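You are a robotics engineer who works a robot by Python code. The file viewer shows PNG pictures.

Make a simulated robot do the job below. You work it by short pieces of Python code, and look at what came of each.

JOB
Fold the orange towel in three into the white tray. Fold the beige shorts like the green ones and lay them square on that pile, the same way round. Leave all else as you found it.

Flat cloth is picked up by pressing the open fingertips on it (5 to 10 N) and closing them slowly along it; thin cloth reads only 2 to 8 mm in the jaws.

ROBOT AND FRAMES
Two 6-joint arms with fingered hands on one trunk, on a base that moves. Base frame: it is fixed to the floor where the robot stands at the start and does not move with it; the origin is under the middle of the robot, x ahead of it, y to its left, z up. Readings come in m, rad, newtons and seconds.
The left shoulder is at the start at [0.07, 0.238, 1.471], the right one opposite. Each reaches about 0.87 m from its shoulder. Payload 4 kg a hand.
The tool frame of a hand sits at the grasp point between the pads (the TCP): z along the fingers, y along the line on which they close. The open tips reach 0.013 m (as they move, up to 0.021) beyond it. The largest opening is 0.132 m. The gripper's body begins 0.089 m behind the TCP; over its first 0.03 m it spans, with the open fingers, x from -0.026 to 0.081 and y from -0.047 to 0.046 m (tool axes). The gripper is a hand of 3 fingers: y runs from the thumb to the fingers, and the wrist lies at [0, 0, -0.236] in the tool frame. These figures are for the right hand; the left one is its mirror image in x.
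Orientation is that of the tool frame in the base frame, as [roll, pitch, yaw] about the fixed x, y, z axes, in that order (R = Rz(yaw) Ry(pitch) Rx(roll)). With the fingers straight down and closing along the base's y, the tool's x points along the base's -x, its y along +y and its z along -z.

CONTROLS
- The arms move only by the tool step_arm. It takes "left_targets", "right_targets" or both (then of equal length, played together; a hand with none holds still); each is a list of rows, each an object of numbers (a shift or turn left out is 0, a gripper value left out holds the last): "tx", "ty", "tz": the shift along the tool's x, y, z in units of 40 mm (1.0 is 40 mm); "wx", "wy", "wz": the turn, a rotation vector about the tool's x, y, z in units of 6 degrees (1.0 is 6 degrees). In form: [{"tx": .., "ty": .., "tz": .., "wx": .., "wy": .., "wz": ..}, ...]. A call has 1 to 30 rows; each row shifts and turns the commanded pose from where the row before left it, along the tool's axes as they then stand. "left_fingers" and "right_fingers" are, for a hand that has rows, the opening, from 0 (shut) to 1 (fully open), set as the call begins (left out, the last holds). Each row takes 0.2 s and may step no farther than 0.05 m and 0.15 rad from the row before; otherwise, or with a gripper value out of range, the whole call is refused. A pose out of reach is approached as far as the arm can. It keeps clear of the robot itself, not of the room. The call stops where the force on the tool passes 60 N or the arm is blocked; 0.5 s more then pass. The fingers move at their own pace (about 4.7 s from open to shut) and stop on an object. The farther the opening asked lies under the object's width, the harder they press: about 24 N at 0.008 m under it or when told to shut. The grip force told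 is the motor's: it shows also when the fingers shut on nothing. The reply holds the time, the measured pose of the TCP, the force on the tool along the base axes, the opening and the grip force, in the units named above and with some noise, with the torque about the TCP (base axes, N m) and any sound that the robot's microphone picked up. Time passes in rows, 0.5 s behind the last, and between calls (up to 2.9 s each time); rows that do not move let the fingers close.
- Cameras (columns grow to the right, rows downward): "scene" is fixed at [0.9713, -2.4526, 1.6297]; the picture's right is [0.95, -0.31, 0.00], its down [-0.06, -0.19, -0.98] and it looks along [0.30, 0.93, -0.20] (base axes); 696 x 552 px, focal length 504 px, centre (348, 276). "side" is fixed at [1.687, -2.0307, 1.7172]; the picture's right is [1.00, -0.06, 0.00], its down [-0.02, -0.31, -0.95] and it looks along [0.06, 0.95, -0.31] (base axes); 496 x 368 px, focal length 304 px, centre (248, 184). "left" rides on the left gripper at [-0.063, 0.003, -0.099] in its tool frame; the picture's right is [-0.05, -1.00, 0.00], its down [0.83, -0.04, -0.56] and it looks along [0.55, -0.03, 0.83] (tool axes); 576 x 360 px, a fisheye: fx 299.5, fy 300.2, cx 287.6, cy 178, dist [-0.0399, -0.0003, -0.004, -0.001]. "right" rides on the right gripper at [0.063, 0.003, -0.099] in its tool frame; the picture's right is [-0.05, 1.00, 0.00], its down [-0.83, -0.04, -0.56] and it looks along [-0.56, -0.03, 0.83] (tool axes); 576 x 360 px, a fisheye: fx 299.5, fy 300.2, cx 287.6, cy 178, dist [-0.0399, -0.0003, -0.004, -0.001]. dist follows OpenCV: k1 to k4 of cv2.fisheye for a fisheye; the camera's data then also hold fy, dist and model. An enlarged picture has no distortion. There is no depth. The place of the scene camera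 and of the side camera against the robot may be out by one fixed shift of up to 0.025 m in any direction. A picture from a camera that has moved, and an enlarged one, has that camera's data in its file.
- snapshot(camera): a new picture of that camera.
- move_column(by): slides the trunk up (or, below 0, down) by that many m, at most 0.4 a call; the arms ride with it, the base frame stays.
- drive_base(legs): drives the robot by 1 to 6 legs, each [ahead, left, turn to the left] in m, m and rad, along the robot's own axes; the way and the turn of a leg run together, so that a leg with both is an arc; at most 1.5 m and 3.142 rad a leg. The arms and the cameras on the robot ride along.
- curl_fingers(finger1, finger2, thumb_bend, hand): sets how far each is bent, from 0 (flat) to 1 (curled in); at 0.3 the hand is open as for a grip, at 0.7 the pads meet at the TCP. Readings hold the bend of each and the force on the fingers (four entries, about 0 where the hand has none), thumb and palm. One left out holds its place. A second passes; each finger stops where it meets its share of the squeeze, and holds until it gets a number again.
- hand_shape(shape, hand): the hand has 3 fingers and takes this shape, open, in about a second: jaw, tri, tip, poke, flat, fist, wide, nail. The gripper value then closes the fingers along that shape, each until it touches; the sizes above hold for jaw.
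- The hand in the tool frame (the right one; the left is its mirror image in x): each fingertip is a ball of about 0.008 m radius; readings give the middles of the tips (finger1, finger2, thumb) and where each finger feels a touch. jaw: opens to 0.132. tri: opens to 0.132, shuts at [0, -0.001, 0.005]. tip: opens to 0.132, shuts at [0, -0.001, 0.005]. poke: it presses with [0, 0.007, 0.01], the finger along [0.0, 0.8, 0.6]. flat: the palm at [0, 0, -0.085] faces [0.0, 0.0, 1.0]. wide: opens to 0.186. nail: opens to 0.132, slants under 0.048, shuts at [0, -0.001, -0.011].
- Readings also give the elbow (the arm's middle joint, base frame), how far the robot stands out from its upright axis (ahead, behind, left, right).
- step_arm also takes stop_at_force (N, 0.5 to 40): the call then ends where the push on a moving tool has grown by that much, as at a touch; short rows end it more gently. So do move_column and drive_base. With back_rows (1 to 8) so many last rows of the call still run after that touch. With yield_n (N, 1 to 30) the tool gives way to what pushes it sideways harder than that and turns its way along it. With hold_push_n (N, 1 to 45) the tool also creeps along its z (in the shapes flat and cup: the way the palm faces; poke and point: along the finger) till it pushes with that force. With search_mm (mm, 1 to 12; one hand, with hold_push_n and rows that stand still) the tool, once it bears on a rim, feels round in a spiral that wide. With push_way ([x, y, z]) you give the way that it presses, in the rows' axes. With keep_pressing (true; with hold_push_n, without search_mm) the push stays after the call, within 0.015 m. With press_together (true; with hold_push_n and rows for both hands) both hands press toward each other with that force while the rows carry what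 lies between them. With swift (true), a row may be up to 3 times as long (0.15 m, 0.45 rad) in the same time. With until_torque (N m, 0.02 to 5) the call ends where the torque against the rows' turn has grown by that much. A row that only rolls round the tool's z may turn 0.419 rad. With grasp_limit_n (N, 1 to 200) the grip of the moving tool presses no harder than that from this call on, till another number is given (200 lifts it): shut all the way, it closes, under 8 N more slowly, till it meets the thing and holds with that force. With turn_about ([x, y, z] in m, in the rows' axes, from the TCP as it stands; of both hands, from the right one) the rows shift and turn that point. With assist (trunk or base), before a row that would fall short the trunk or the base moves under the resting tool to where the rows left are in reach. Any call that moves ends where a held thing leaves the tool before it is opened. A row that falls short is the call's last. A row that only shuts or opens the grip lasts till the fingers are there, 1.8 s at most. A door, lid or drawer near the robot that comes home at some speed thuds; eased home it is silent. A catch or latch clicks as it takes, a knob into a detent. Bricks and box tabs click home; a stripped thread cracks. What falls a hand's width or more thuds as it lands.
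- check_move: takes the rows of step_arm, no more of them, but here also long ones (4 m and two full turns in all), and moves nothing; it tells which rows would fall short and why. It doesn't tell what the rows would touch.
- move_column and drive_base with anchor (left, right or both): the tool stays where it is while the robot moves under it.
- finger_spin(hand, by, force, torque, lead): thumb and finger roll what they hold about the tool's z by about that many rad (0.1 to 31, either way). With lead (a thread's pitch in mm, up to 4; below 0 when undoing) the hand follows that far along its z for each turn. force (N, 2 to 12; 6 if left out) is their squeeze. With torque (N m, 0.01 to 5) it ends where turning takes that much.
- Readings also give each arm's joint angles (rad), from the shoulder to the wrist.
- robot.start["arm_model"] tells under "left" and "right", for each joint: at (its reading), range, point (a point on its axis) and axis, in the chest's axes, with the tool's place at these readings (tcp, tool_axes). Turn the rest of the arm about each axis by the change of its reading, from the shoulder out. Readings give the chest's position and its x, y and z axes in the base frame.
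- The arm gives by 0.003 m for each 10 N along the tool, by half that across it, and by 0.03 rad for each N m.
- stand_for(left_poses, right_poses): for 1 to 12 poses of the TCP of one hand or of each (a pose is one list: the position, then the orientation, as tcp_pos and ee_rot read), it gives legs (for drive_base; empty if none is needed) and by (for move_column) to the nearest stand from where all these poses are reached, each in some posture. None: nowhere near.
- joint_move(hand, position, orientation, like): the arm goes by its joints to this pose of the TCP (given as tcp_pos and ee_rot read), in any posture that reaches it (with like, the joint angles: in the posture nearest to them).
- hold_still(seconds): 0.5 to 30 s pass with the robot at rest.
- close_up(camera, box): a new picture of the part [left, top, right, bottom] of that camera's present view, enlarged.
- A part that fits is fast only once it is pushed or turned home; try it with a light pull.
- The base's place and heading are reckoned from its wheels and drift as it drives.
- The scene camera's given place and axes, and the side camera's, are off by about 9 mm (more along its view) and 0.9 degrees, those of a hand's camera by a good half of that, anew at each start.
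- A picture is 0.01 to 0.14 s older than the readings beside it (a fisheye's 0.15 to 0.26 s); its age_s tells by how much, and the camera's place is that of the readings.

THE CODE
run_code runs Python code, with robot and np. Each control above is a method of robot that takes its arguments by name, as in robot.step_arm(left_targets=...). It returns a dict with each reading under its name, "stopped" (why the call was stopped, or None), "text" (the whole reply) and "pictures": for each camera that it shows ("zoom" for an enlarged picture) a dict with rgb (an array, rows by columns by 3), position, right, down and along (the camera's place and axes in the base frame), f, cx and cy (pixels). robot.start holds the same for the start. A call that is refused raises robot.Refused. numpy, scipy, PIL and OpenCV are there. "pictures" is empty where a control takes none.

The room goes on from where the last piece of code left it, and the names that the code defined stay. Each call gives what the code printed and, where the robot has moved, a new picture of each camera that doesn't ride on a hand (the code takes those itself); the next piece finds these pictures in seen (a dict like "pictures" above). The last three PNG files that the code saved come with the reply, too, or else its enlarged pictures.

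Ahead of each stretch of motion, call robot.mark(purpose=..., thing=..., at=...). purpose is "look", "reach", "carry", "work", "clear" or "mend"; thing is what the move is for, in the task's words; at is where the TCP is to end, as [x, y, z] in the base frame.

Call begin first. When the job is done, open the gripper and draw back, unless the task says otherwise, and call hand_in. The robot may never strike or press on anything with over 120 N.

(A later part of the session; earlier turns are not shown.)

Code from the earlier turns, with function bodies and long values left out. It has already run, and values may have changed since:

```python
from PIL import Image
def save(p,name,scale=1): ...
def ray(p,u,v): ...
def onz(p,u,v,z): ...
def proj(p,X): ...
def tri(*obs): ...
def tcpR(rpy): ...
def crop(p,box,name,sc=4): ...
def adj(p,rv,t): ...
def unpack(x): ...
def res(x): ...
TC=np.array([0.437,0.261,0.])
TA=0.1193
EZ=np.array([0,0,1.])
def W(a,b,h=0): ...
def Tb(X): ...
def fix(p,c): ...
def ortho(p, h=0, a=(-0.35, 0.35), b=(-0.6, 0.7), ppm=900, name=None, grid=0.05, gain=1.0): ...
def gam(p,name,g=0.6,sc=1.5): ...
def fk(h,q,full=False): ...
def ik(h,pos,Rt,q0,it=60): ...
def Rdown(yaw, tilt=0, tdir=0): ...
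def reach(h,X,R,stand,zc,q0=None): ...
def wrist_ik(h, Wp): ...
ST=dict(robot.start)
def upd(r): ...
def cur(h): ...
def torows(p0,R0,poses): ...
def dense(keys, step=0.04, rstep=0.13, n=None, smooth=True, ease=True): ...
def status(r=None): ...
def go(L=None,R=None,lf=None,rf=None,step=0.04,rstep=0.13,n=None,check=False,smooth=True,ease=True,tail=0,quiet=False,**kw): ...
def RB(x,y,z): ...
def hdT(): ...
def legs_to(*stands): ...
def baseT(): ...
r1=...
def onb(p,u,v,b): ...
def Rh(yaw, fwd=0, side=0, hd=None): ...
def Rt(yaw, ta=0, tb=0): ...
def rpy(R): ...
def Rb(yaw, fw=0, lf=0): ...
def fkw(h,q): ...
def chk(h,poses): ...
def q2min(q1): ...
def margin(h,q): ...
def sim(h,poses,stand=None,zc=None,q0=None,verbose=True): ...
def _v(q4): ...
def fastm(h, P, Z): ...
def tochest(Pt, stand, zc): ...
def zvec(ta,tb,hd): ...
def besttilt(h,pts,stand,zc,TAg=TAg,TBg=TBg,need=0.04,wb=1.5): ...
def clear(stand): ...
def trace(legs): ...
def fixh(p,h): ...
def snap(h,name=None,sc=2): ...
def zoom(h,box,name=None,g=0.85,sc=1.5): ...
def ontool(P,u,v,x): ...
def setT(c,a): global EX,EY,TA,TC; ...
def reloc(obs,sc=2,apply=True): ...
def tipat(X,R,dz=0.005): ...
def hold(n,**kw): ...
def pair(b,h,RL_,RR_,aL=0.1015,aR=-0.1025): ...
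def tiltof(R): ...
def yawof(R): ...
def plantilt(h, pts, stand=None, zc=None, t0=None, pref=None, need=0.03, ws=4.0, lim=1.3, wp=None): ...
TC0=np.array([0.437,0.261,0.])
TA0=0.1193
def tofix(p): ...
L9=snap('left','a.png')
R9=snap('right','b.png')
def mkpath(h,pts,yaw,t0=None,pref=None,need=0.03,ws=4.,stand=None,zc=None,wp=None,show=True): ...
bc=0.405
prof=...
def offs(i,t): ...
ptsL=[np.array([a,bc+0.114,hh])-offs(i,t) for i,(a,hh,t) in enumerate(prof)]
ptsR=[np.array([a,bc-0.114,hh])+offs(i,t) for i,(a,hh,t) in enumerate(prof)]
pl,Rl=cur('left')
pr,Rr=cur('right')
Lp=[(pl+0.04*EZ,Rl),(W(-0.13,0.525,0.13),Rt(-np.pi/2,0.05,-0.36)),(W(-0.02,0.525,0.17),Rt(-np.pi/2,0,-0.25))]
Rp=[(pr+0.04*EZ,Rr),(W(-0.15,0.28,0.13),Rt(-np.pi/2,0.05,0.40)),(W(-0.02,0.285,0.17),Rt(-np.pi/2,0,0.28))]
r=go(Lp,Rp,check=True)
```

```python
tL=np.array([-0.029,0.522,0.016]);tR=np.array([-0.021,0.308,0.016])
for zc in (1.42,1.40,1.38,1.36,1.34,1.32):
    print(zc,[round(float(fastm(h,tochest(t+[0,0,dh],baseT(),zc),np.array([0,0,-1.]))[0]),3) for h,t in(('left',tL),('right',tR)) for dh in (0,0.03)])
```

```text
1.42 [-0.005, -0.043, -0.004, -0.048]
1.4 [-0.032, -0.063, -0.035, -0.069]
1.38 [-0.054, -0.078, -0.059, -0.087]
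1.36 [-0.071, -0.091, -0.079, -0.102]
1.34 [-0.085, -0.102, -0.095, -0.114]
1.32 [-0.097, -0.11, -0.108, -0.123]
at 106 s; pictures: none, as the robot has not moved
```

```python
print('min |y| for upright hand at h=0.016 (rows trunk z, cols x)')
xs=np.arange(0.3,0.72,0.04); print('     ',' '.join('%5.2f'%x for x in xs))
for zc in (1.49,1.47,1.45,1.42,1.38,1.34,1.3,1.25,1.2):
    row=[]
    for x in xs:
        ys=np.arange(-0.05,0.4,0.005); P_=np.stack([np.full_like(ys,x),ys,np.full_like(ys,0.816-zc+0.003)],-1)
        m,_=fastm('left',P_,np.array([0,0,-1.])); k=np.where(m>0.0)[0]; row.append('%5.2f'%ys[k[0]] if len(k) else '    -')
    print('%.2f '%zc,' '.join(row))
for zc in (1.471,1.45,1.44):
    print(zc,[round(float(fastm(h,tochest(t+[0,0,dh],baseT(),zc),np.array([0,0,-1.]))[0]),3) for h,t in(('left',tL),('right',tR)) for dh in (0,0.03)])
```

```text
min |y| for upright hand at h=0.016 (rows trunk z, cols x)
       0.30  0.34  0.38  0.42  0.46  0.50  0.54  0.58  0.62  0.66  0.70
1.49   0.18  0.18  0.17  0.17  0.16  0.13     -     -     -     -     -
1.47   0.19  0.18  0.18  0.17  0.16  0.15  0.20     -     -     -     -
1.45   0.19  0.19  0.18  0.18  0.17  0.16  0.11     -     -     -     -
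1.42   0.20  0.19  0.19  0.18  0.17  0.17  0.13  0.21     -     -     -
1.38   0.20  0.20  0.19  0.19  0.18  0.17  0.15  0.07     -     -     -
1.34   0.21  0.21  0.20  0.19  0.19  0.18  0.16  0.10  0.14     -     -
1.30   0.21  0.21  0.20  0.20  0.19  0.18  0.17  0.11  0.06     -     -
1.25   0.27  0.29  0.30  0.31  0.29  0.19  0.17  0.12  0.07  0.15     -
1.20   0.30  0.32  0.34  0.37  0.39  0.39  0.35  0.13  0.08  0.08     -
1.471 [-0.054, 0.022, -0.079, -0.004]
1.45 [-0.001, -0.005, -0.026, -0.004]
1.44 [0.024, -0.02, -0.001, -0.021]
at 106 s; pictures: none, as the robot has not moved
```

```python
RLp=Rt(-np.pi/2,0,-0.10); RRp=Rt(-np.pi/2,0,0.10)
for h,t,R in(('left',tL,RLp),('right',tR,RRp)): sim(h,[(W(*(t+[0,0,dh])),R) for dh in(0.02,0,-0.004)],zc=1.431)
robot.mark(purpose='reach',thing='orange towel',at=[float(v) for v in W(*tL)])
r=upd(robot.move_column(by=-0.04))
Lp=[(W(*(tL+[0,0.002,0.06])),Rt(-np.pi/2,0,-0.2)),(W(*(tL+[0,0,0.014])),RLp)];Rp=[(W(*(tR+[0,-0.005,0.06])),Rt(-np.pi/2,0,0.2)),(W(*(tR+[0,0,0.014])),RRp)]
r=go(Lp,Rp,check=True)
if 'fall short' not in r['text']:
    go(Lp,Rp,lf=0.42,rf=0.42,step=0.03)
    r=hold(8,hold_push_n=6); status(); print(ST['left_finger forces'],ST['right_finger forces'])
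    snap('left','a.png');snap('right','b.png')
```

```text
l [-0.03  0.52  0.04] e 0.000 q [ 0.49 -0.18  0.    0.86 -0.06 -1.35  0.08] m 0.02 j1 elbow [-0.33  0.58  0.37]
l [-0.03  0.52  0.02] e 0.000 q [ 0.53 -0.17  0.    0.73 -0.05 -1.26  0.09] m 0.04 j1 elbow [-0.32  0.58  0.37]
l [-0.03  0.52  0.01] e 0.000 q [ 0.54 -0.17  0.    0.7  -0.05 -1.24  0.09] m 0.05 j1 elbow [-0.32  0.58  0.37]
r [-0.02  0.31  0.04] e 0.000 q [ 0.52 -0.21  0.    0.8  -0.08 -1.32  0.14] m 0.01 j1 elbow [-0.32  0.23  0.37]
r [-0.02  0.31  0.02] e 0.000 q [ 0.57 -0.2   0.    0.66 -0.07 -1.23  0.15] m 0.04 j1 elbow [-0.3   0.23  0.38]
r [-0.02  0.31  0.01] e 0.000 q [ 0.58 -0.2   0.    0.63 -0.07 -1.21  0.15] m 0.04 j1 elbow [-0.3   0.23  0.38]
4 rows: every row is in reach
left fingertips at the last pose, as now bent (base frame): [[0.382, 0.778, 0.824], [0.379, 0.802, 0.823], [0.298, 0.78, 0.825]]
right fingertips at the last pose, as now bent (base frame): [[0.415, 0.591, 0.826], [0.418, 0.568, 0.824], [0.334, 0.569, 0.826]]
left err [ 0.1  0.8 -1.4] rot 0.005
right err [ 0.3  0.5 -0.7] rot 0.002
l T [-0.0288  0.5228  0.0286] F [ 0.   0.3 -0.1] w 0.0557 g 0.0 q [ 0.49 -0.18  0.    0.84 -0.06 -1.33  0.08]
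r T [-0.0207  0.3085  0.0293] F [ 0.1 -0.1 -0.1] w 0.0545 g 0.0 q [ 0.52 -0.21  0.    0.78 -0.09 -1.29  0.14]
base [-0.1834, 0.5929, 0.146] chest z 1.4311 stopped None t 108.6
l T [-0.0278  0.5214  0.0173] F [-0.2  0.4  6.6] w 0.0554 g 0.1 q [ 0.52 -0.17  0.    0.76 -0.06 -1.26  0.08]
r T [-0.0198  0.309   0.0174] F [ 0.2 -0.3  5.1] w 0.056 g 0.0 q [ 0.56 -0.21  0.    0.68 -0.08 -1.22  0.15]
base [-0.1834, 0.5929, 0.146] chest z 1.4312 stopped None t 110.7
[0.0, 0.0, 0.0, 0.0, 0.0, 0.1] [0.0, 0.0, 0.0, 0.0, 0.0, 0.1]
at 111 s; pictures: scene, side, a.png, b.png
```

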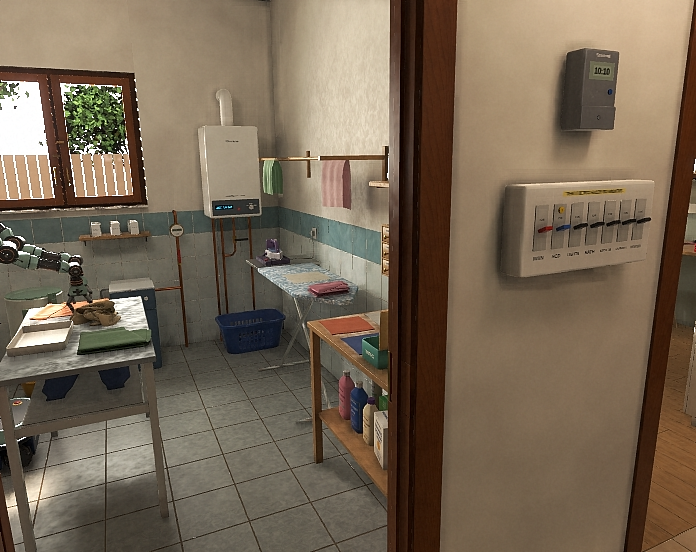

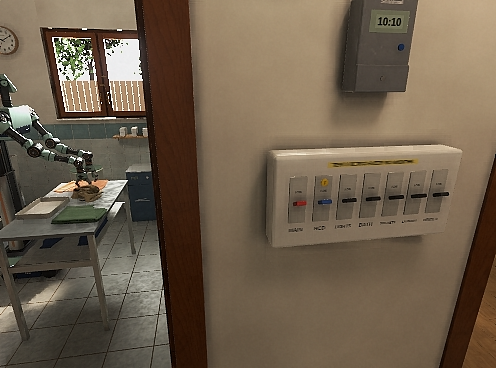

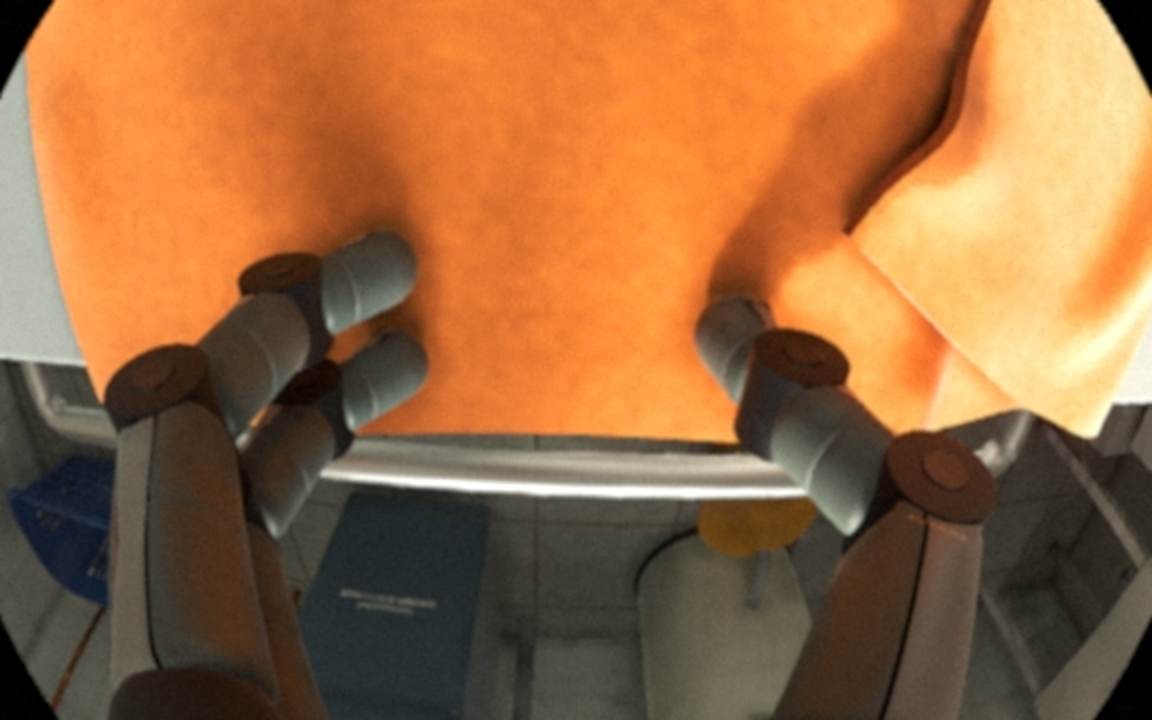

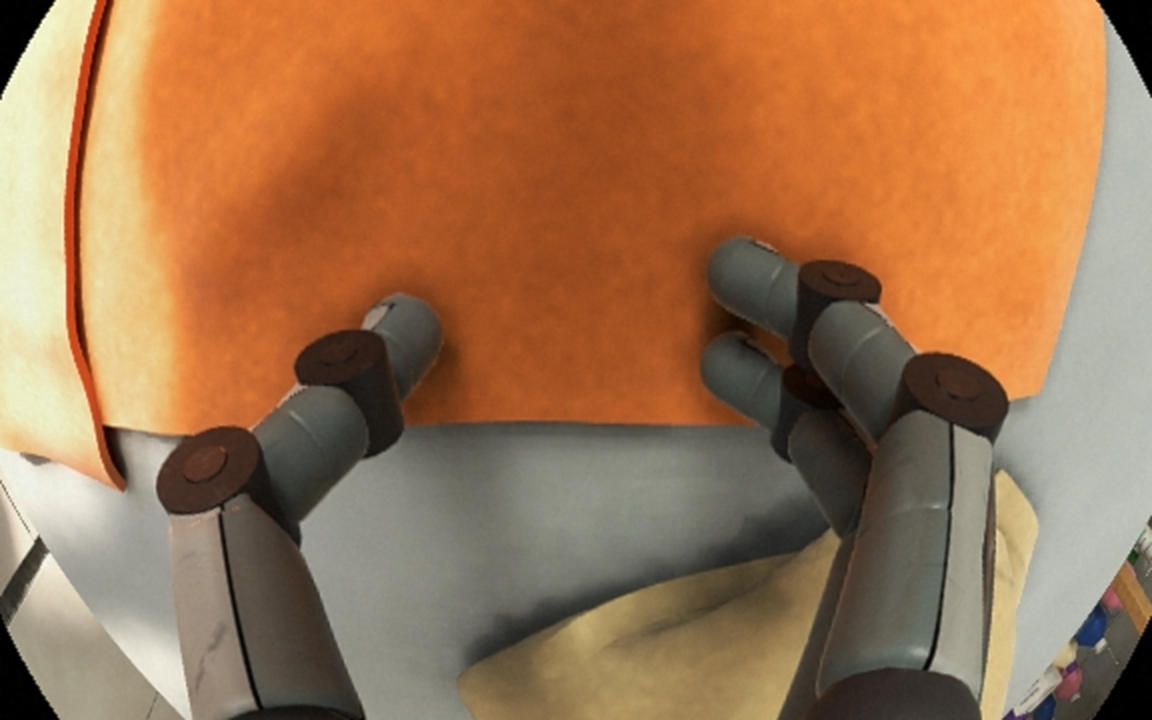

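```python
robot.mark(purpose='work',thing='orange towel',at=[float(v) for v in W(*tL)])
r=hold(13,hold_push_n=6,left_fingers=0,right_fingers=0,grasp_limit_n=20); status()
snap('left','a.png');snap('right','b.png')
```

```text
l T [-0.0278  0.5205  0.0166] F [0.4 0.2 6. ] w 0.0046 g 19.9 q [ 0.52 -0.17  0.    0.74 -0.05 -1.26  0.08]
r T [-0.019   0.3097  0.0174] F [ 0.  -0.5  6.2] w 0.0023 g 20.4 q [ 0.57 -0.2   0.    0.66 -0.08 -1.22  0.15]
base [-0.1834, 0.5929, 0.146] chest z 1.4311 stopped None t 116.6
at 117 s; pictures: scene, side, a.png, b.png
```

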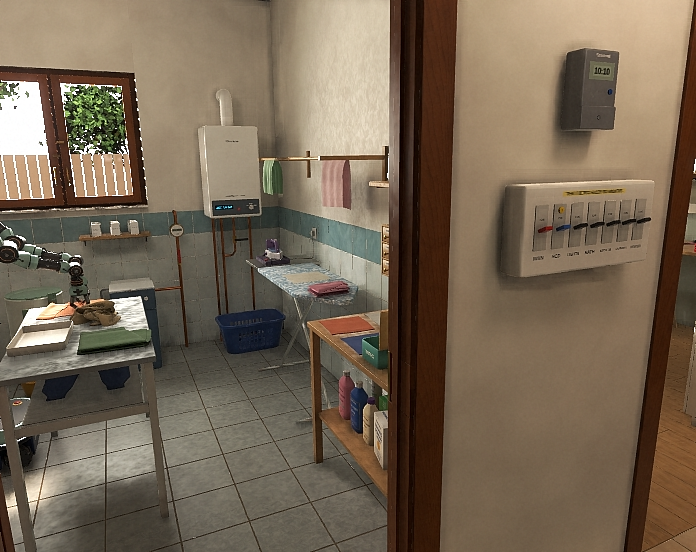

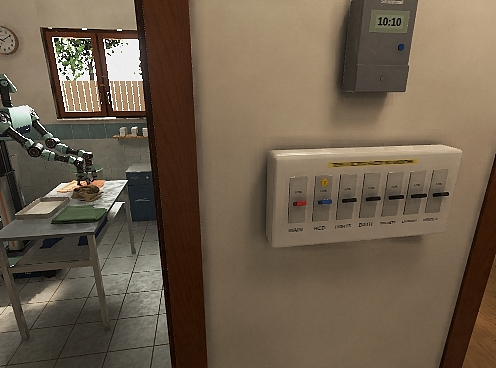

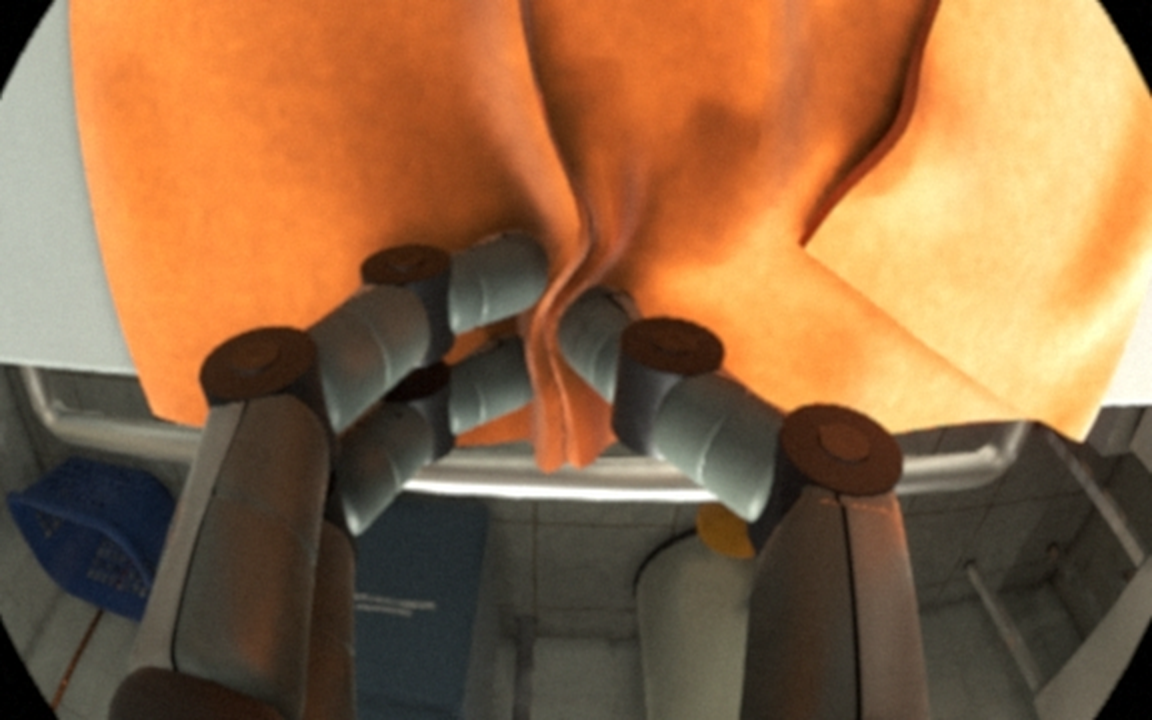

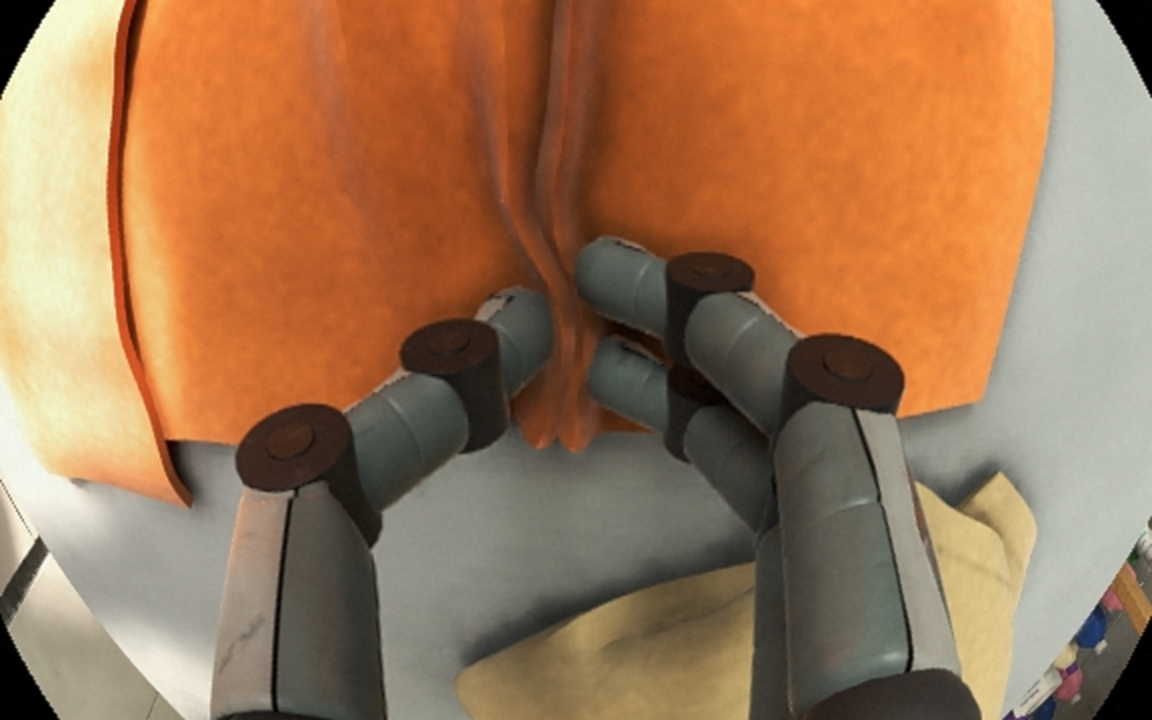

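```python
robot.mark(purpose='carry',thing='orange towel',at=[float(v) for v in W(-0.085,0.51,0.385)])
r=upd(robot.move_column(by=0.055)); status()
prof=[(-0.04,0.14),(-0.065,0.22),(-0.085,0.30),(-0.085,0.385)]
Lp=mkpath('left',[(a,0.514,hh) for a,hh in prof],-np.pi/2,pref=(0.1,-0.2)); Rp=mkpath('right',[(a,0.300,hh) for a,hh in prof],-np.pi/2,pref=(0.1,0.2))
r=go(Lp,Rp,check=True)
if 'fall short' not in r['text']:
    go(Lp,Rp,step=0.025)
    La=snap('left','a.png')
    zs=tofix(zoom('scene',[10,215,140,335],'b.png',0.7)); zd=tofix(zoom('side',[40,125,135,205],'c.png',0.7,2))
```

```text
l T [-0.0281  0.5211  0.0684] F [ 0.1 -0.6 -0.4] w 0.0041 g 19.8 q [ 0.52 -0.17  0.    0.74 -0.05 -1.26  0.08]
r T [-0.0193  0.3091  0.0692] F [-0.5  0.3  0.2] w 0.0023 g 20.0 q [ 0.56 -0.2   0.    0.66 -0.08 -1.22  0.15]
base [-0.1834, 0.5929, 0.146] chest z 1.4862 stopped None t 117.9
left [(0.05, -0.35), (0.1, -0.4), (0.2, -0.45), (0.3, -0.55)] [0.04, 0.04, 0.03, 0.05]
right [(0.05, 0.35), (0.1, 0.4), (0.15, 0.45), (0.3, 0.55)] [0.04, 0.03, 0.03, 0.05]
10 rows: every row is in reach
left fingertips at the last pose, as now bent (base frame): [[0.295, 0.758, 1.19], [0.295, 0.78, 1.179], [0.277, 0.766, 1.181]]
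right fingertips at the last pose, as now bent (base frame): [[0.319, 0.572, 1.19], [0.324, 0.551, 1.178], [0.302, 0.56, 1.179]]
left err [-0.8 -0.6  1.1] rot 0.005
right err [-1.   0.8  1.4] rot 0.006
l T [-0.0858  0.5135  0.3861] F [ 0.1 -0.4 -0.1] w 0.0032 g 19.6 q [ 0.23 -0.03  0.    2.1   0.56 -1.96  0.3 ]
r T [-0.0859  0.3009  0.3864] F [-0.1  0.7  0. ] w 0.0023 g 19.6 q [ 0.22 -0.08  0.    2.13  0.5  -1.96  0.3 ]
base [-0.1834, 0.5929, 0.146] chest z 1.4863 stopped None t 121.4
at 122 s; pictures: scene, side, a.png, b.png, c.png
```

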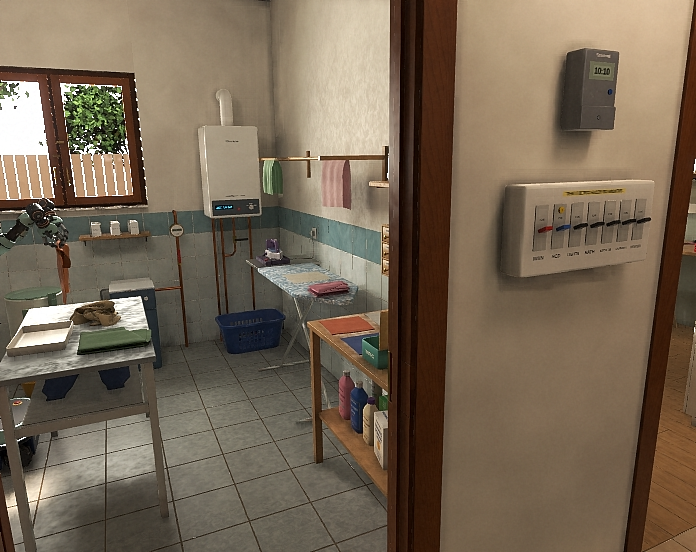

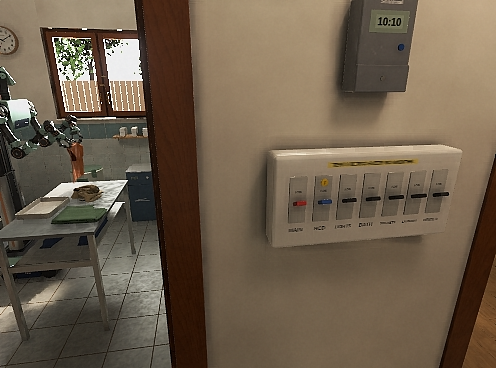

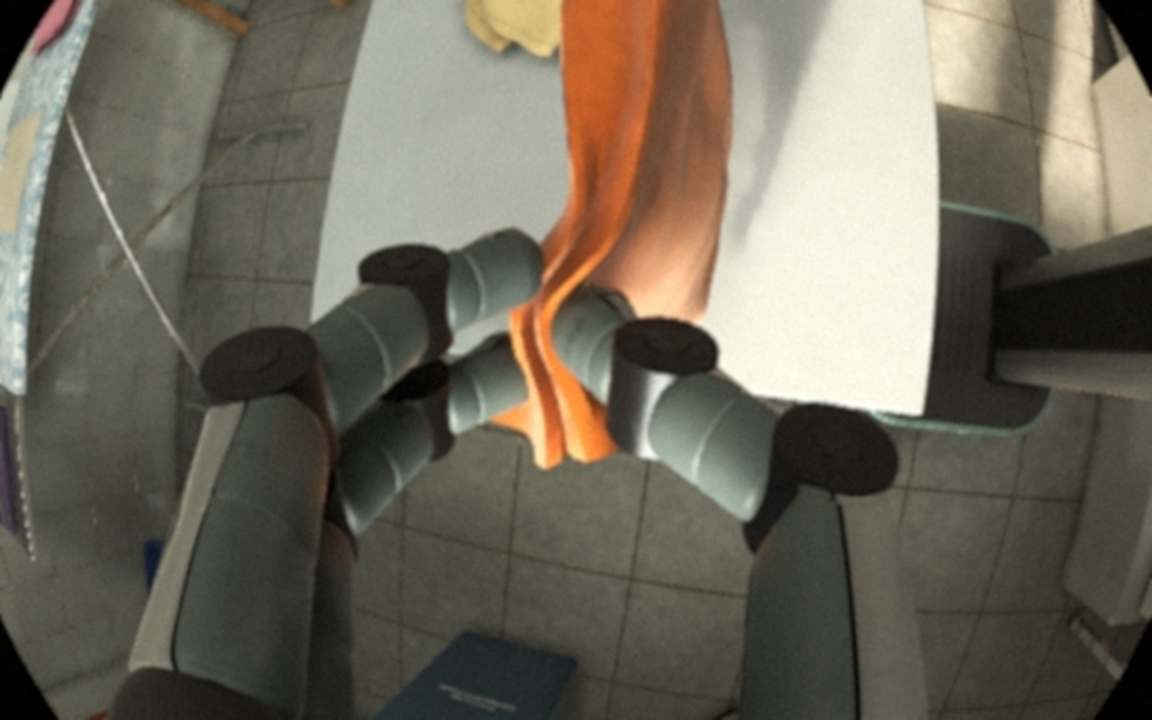

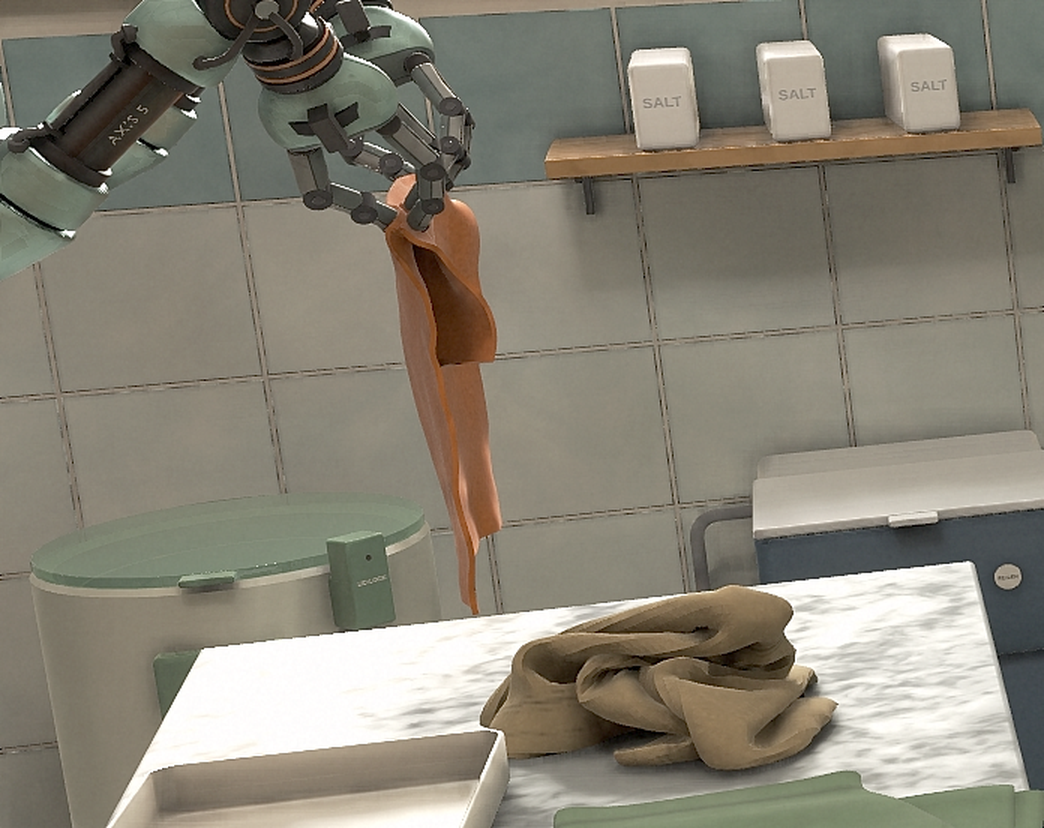

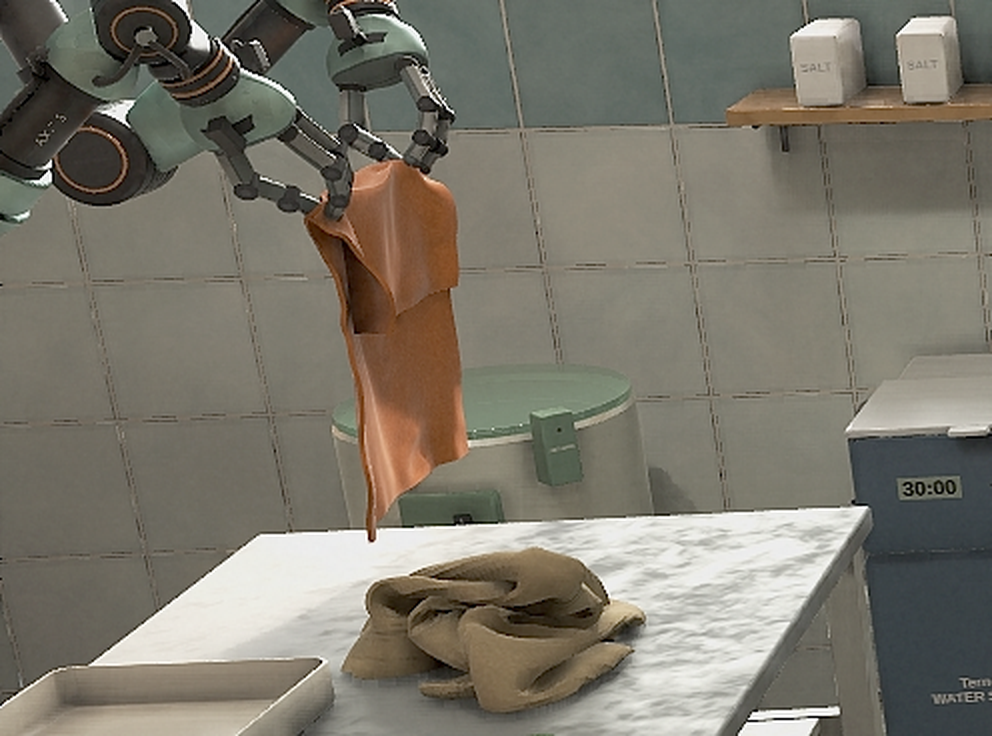

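```python
pts={'R f2':((418,222),(333,212)),'flap R':((496,360),(397,318)),'end R':((476,615),(373,542)),'end L':((501,530),(467,454))}
for k,(a_,b_) in pts.items():
    X,e=tri((zs,a_[0]/1.5,a_[1]/1.5),(zd,b_[0]/2,b_[1]/2)); print(k,Tb(X).round(3),e)
print('flap L',onb(zd,458/2,288/2,0.545).round(3))
p,R=cur('right'); print([Tb(p+R@np.array(t)).round(3) for t in ST['right_fingertips']])
Ra=snap('right')
tz=tofix(zoom('scene',[0,310,90,370],'a.png',1.0))
A=ortho(Ra,0.04,a=(-0.33,0.05),b=(-0.36,0.12),ppm=1400)
B=ortho(tz,0.04,a=(-0.33,0.05),b=(-0.36,0.12),ppm=1400)
Image.fromarray(np.hstack([A,B])).save('b.png')
# the earlier, closer view, in its own table frame
_c,_a=TC.copy(),TA; setT(TC0,TA0); R1=fix(r1,'r')
reloc([(R1,170,10,'N'),(R1,200,200,'N'),(R1,232,300,'N'),(R1,427,697,'NR'),(R1,600,703,'R'),(R1,1075,10,'F'),(R1,1055,220,'F'),(R1,1028,310,'F')],apply=False)
A=ortho(R1,0.04,a=(-0.33,0.05),b=(-0.36,0.12),ppm=1400);B=ortho(R1,0.003,a=(-0.33,0.05),b=(-0.36,0.12),ppm=1400); Image.fromarray(np.hstack([A,B])).save('c.png')
setT(_c,_a)
```

```text
R f2 [-0.077  0.302  0.377] [0.0007, 0.0007]
flap R [-0.038  0.299  0.271] [0.0054, 0.0054]
end R [-0.069  0.234  0.08 ] [0.0012, 0.0012]
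end L [-0.065  0.486  0.09 ] [0.002, 0.002]
flap L [-0.067  0.545  0.249]
[array([-0.077,  0.314,  0.391]), array([-0.075,  0.292,  0.379]), array([-0.095,  0.304,  0.38 ])]
shift [-0.0036  0.0125 -0.0016] res mm [-2.3 -5.7 -3.1  1.1  4.4 -4.4  1.5  6.2  2.3]
at 124 s; pictures: a.png, b.png, c.png
```

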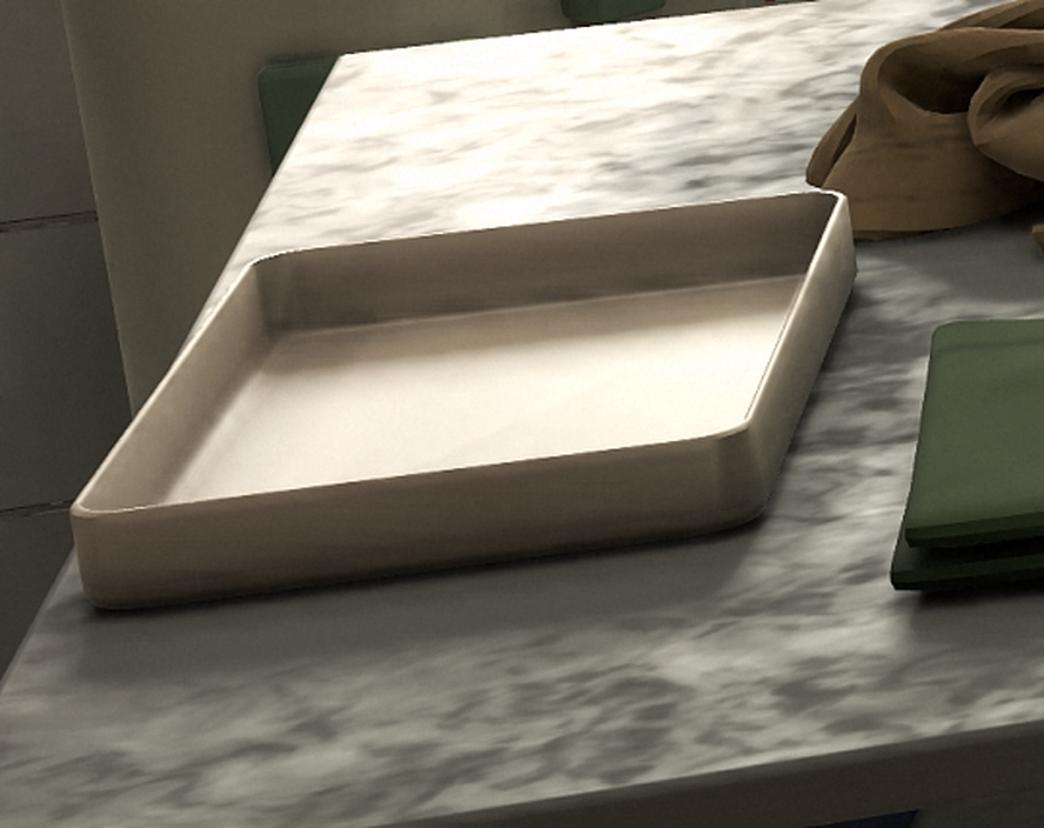

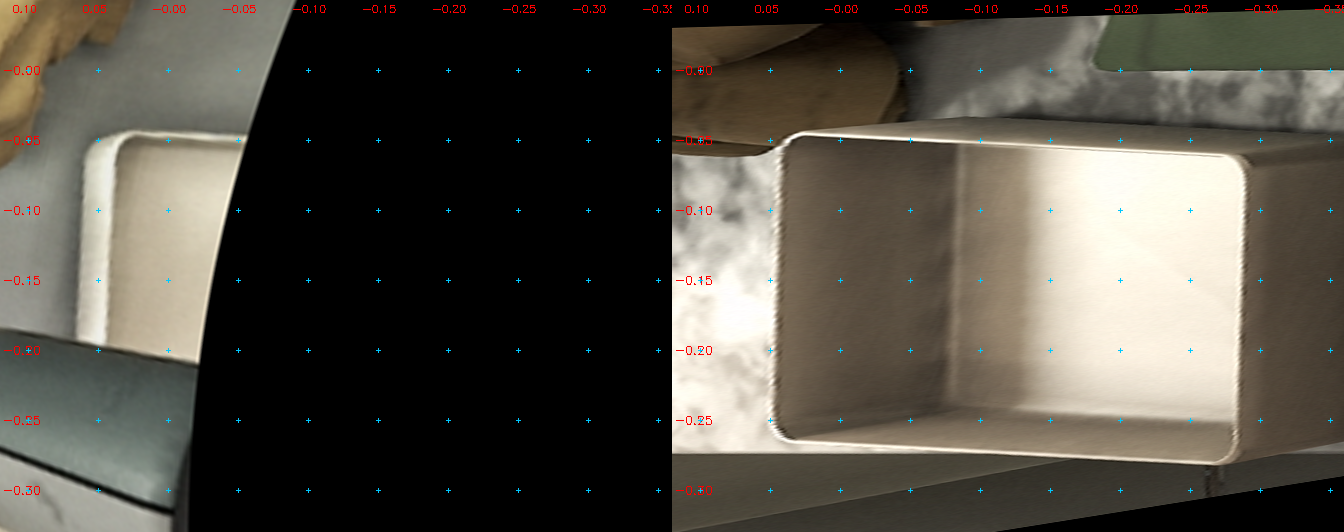

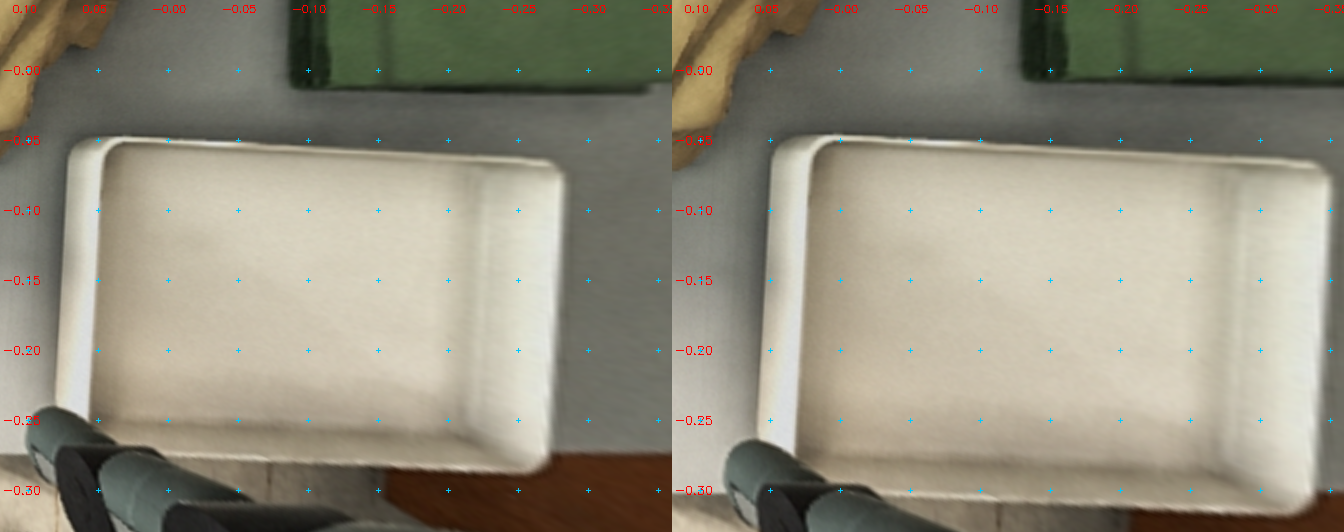

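```python
TRC=np.array([-0.163,-0.1225]);TRA=-0.05
def tr(u,v,h): return np.array([TRC[0]+u*np.cos(TRA)-v*np.sin(TRA),TRC[1]+u*np.sin(TRA)+v*np.cos(TRA),h])
st=tr(-0.47,0,0); lg=legs_to((st[0],st[1],TRA)); trace(lg)
robot.mark(purpose='carry',thing='orange towel',at=[float(v) for v in W(*tr(0.02,0.107,0.385))])
r=upd(robot.drive_base(legs=lg)); status(); print(baseT())
La=snap('left','a.png');Ra=snap('right','b.png')
zs=tofix(zoom('scene',[0,225,120,375],'c.png',0.7))
```

```text
[-0.051 -0.499 -0.066] end [-0.632 -0.099 -0.05 ] min clear 0.036 0
l T [-0.1432 -0.0206  0.3858] F [-0.4 -0.3 -0.1] w 0.0032 g 20.3 q [ 0.23 -0.02  0.    2.1   0.56 -1.96  0.3 ]
r T [-0.1576 -0.2328  0.3859] F [-0.1  0.4  0.1] w 0.0023 g 19.9 q [ 0.22 -0.08  0.    2.13  0.5  -1.96  0.3 ]
base [-0.1816, 0.0851, 0.074] chest z 1.4863 stopped None t 127.9
[-0.6364 -0.1048 -0.0555]
at 129 s; pictures: scene, side, a.png, b.png, c.png
```

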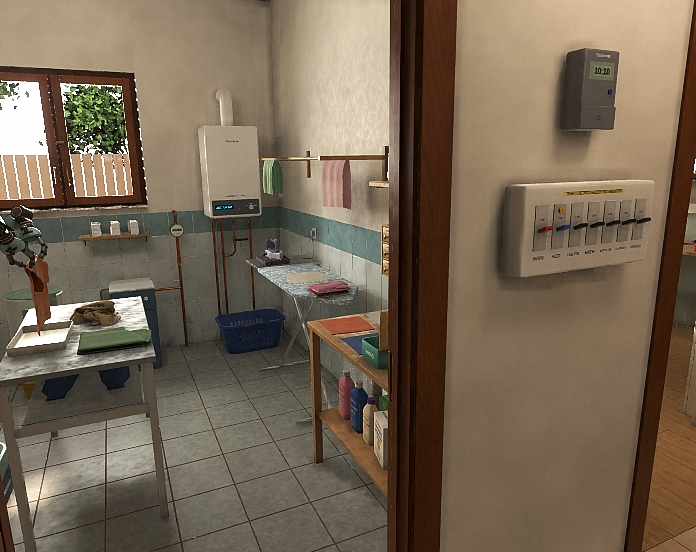

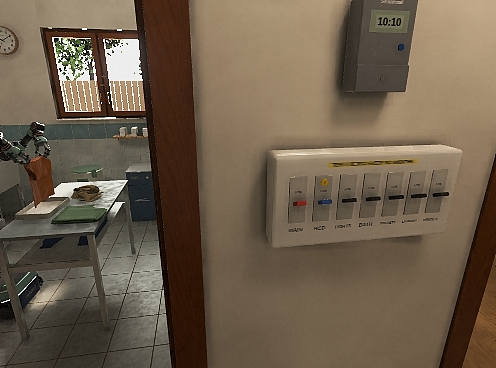

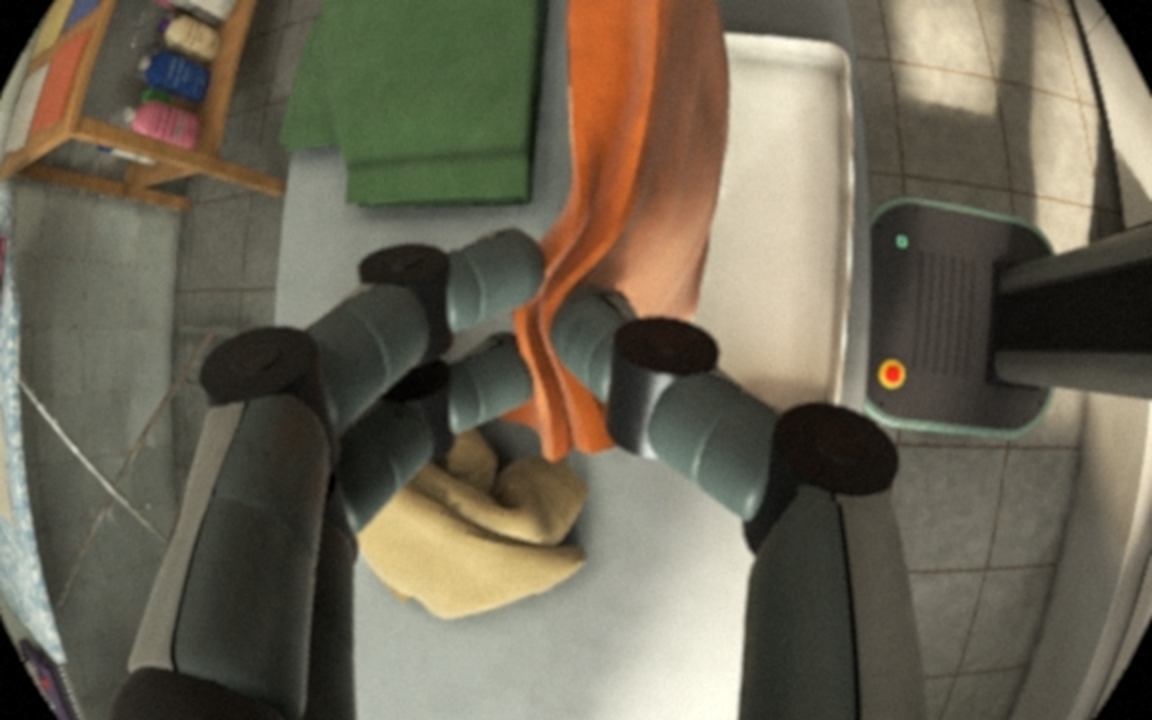

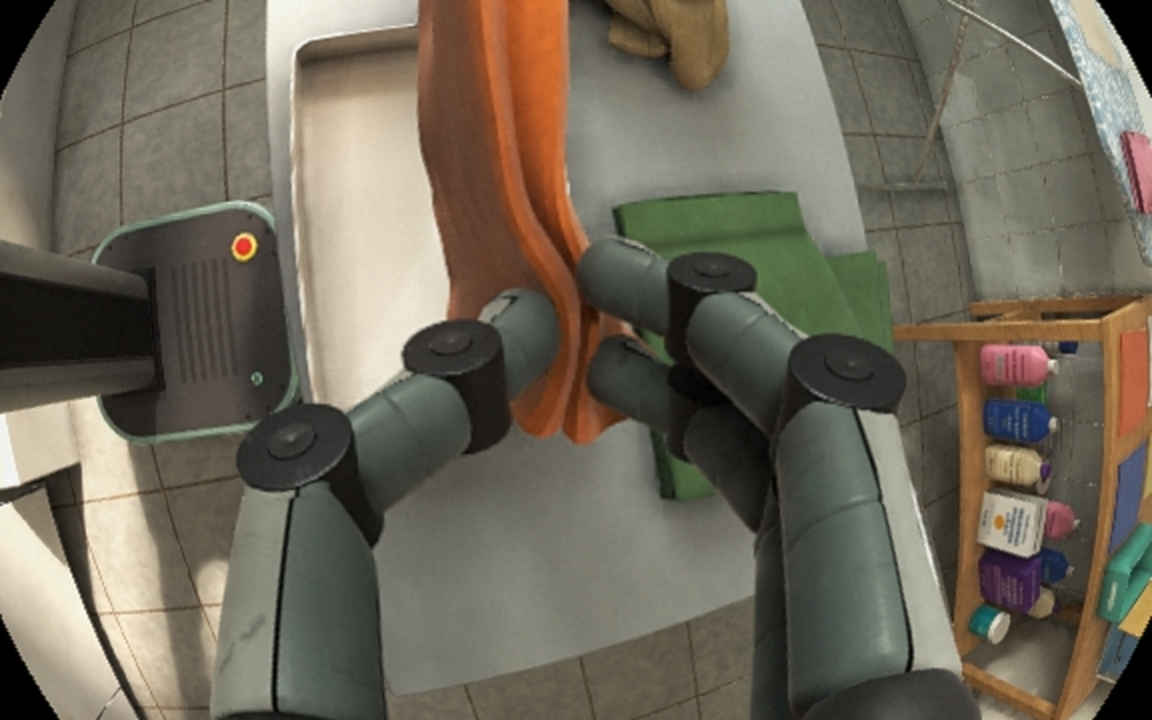

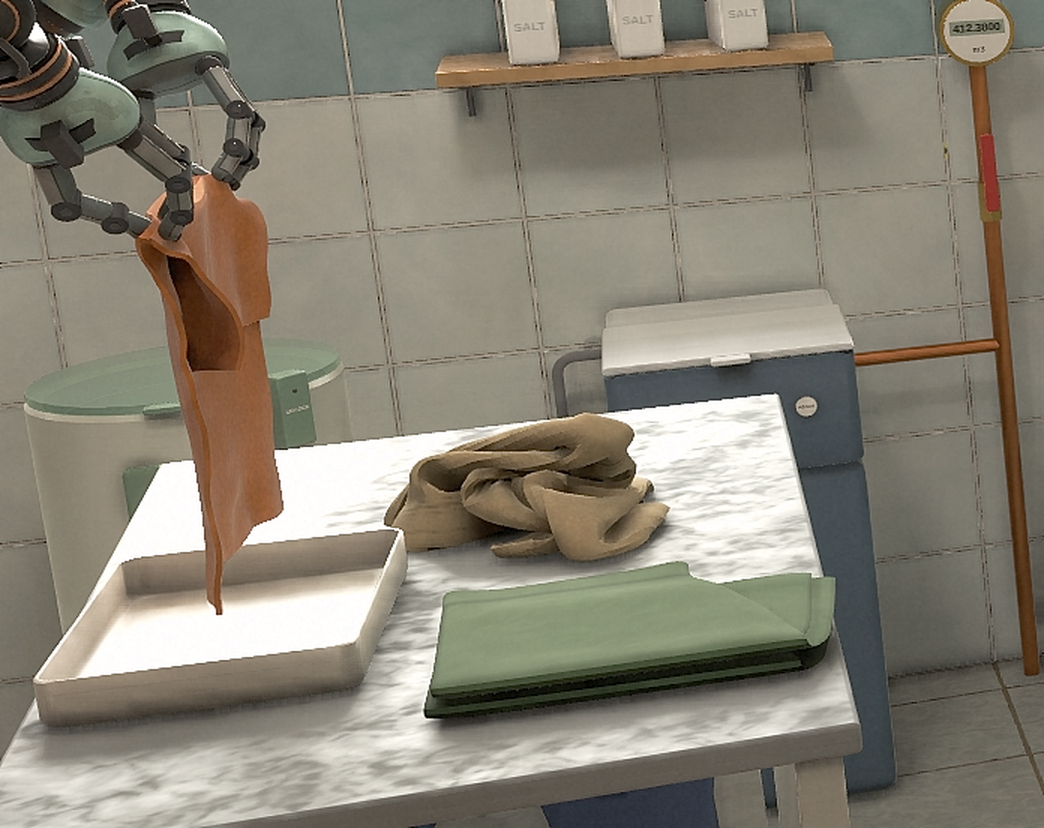

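```python
reloc([(Ra,267,10,'N'),(Ra,272,190,'N'),(Ra,395,695,'NR'),(Ra,740,598,'R'),(Ra,803,10,'F'),(Ra,862,240,'F'),(La,848,10,'N'),(La,869,190,'N'),(La,283,200,'F'),(La,275,320,'F')])
def TRinv(X):
    d=np.array(X[:2])-TRC; return np.array([d[0]*np.cos(TRA)+d[1]*np.sin(TRA),-d[0]*np.sin(TRA)+d[1]*np.cos(TRA)])
for n,p,uv in [('R: near rim',Ra,(294,100)),('R: near rim',Ra,(303,380)),('R: +b rim',Ra,(330,37)),('R: +b rim',Ra,(410,25)),('L: near rim',La,(852,100)),('L: near rim',La,(843,380)),('L: -b rim',La,(740,33)),('L: -b rim',La,(820,42))]:
    print(n,TRinv(Tb(onz(p,uv[0]/2,uv[1]/2,0.84))).round(4))
zs=tofix(zoom('scene',[0,225,120,375])); zd=tofix(zoom('side',[0,130,90,225],'a.png',0.7,2.4))
for n,uv in(('endR',(219,614)),('endL',(283,511))):
    print(n,[ (b,onb(zs,uv[0]/1.5,uv[1]/1.5,b).round(3)) for b in ((-0.29,-0.26,-0.23) if n=='endR' else (-0.02,0.01,0.04))])
A=ortho(La,0.085,a=(-0.33,0.05),b=(-0.36,0.12),ppm=1400);B=ortho(Ra,0.085,a=(-0.33,0.05),b=(-0.36,0.12),ppm=1400); Image.fromarray(np.hstack([A,B])).save('b.png')
status()
```

```text
shift [-0.0008  0.0059  0.0071] res mm [ 2.6  1.5  2.1  0.6 -0.6  2.7 -5.3  2.7  0.5 -1.5 -5.4]
R: near rim [-0.1076  0.11  ]
R: near rim [-0.1183 -0.1216]
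R: +b rim [-0.0757  0.1676]
R: +b rim [-0.0045  0.1692]
L: near rim [-0.1117 -0.1154]
L: near rim [-0.1124  0.1115]
L: -b rim [-0.0168 -0.1696]
L: -b rim [-0.0862 -0.1685]
endR [(-0.29, array([-0.15 , -0.29 ,  0.079])), (-0.26, array([-0.154, -0.26 ,  0.07 ])), (-0.23, array([-0.158, -0.23 ,  0.061]))]
endL [(-0.02, array([-0.128, -0.02 ,  0.085])), (0.01, array([-0.132,  0.01 ,  0.077])), (0.04, array([-0.135,  0.04 ,  0.069]))]
l T [-0.1434 -0.0255  0.3858] F [-0.4 -0.3 -0.1] w 0.0032 g 20.3 q [ 0.23 -0.02  0.    2.1   0.56 -1.96  0.3 ]
r T [-0.1593 -0.2376  0.3859] F [-0.1  0.4  0.1] w 0.0023 g 19.9 q [ 0.22 -0.08  0.    2.13  0.5  -1.96  0.3 ]
base [-0.1816, 0.0851, 0.074] chest z 1.4863 stopped None t 127.9
at 132 s; pictures: a.png, b.png
```

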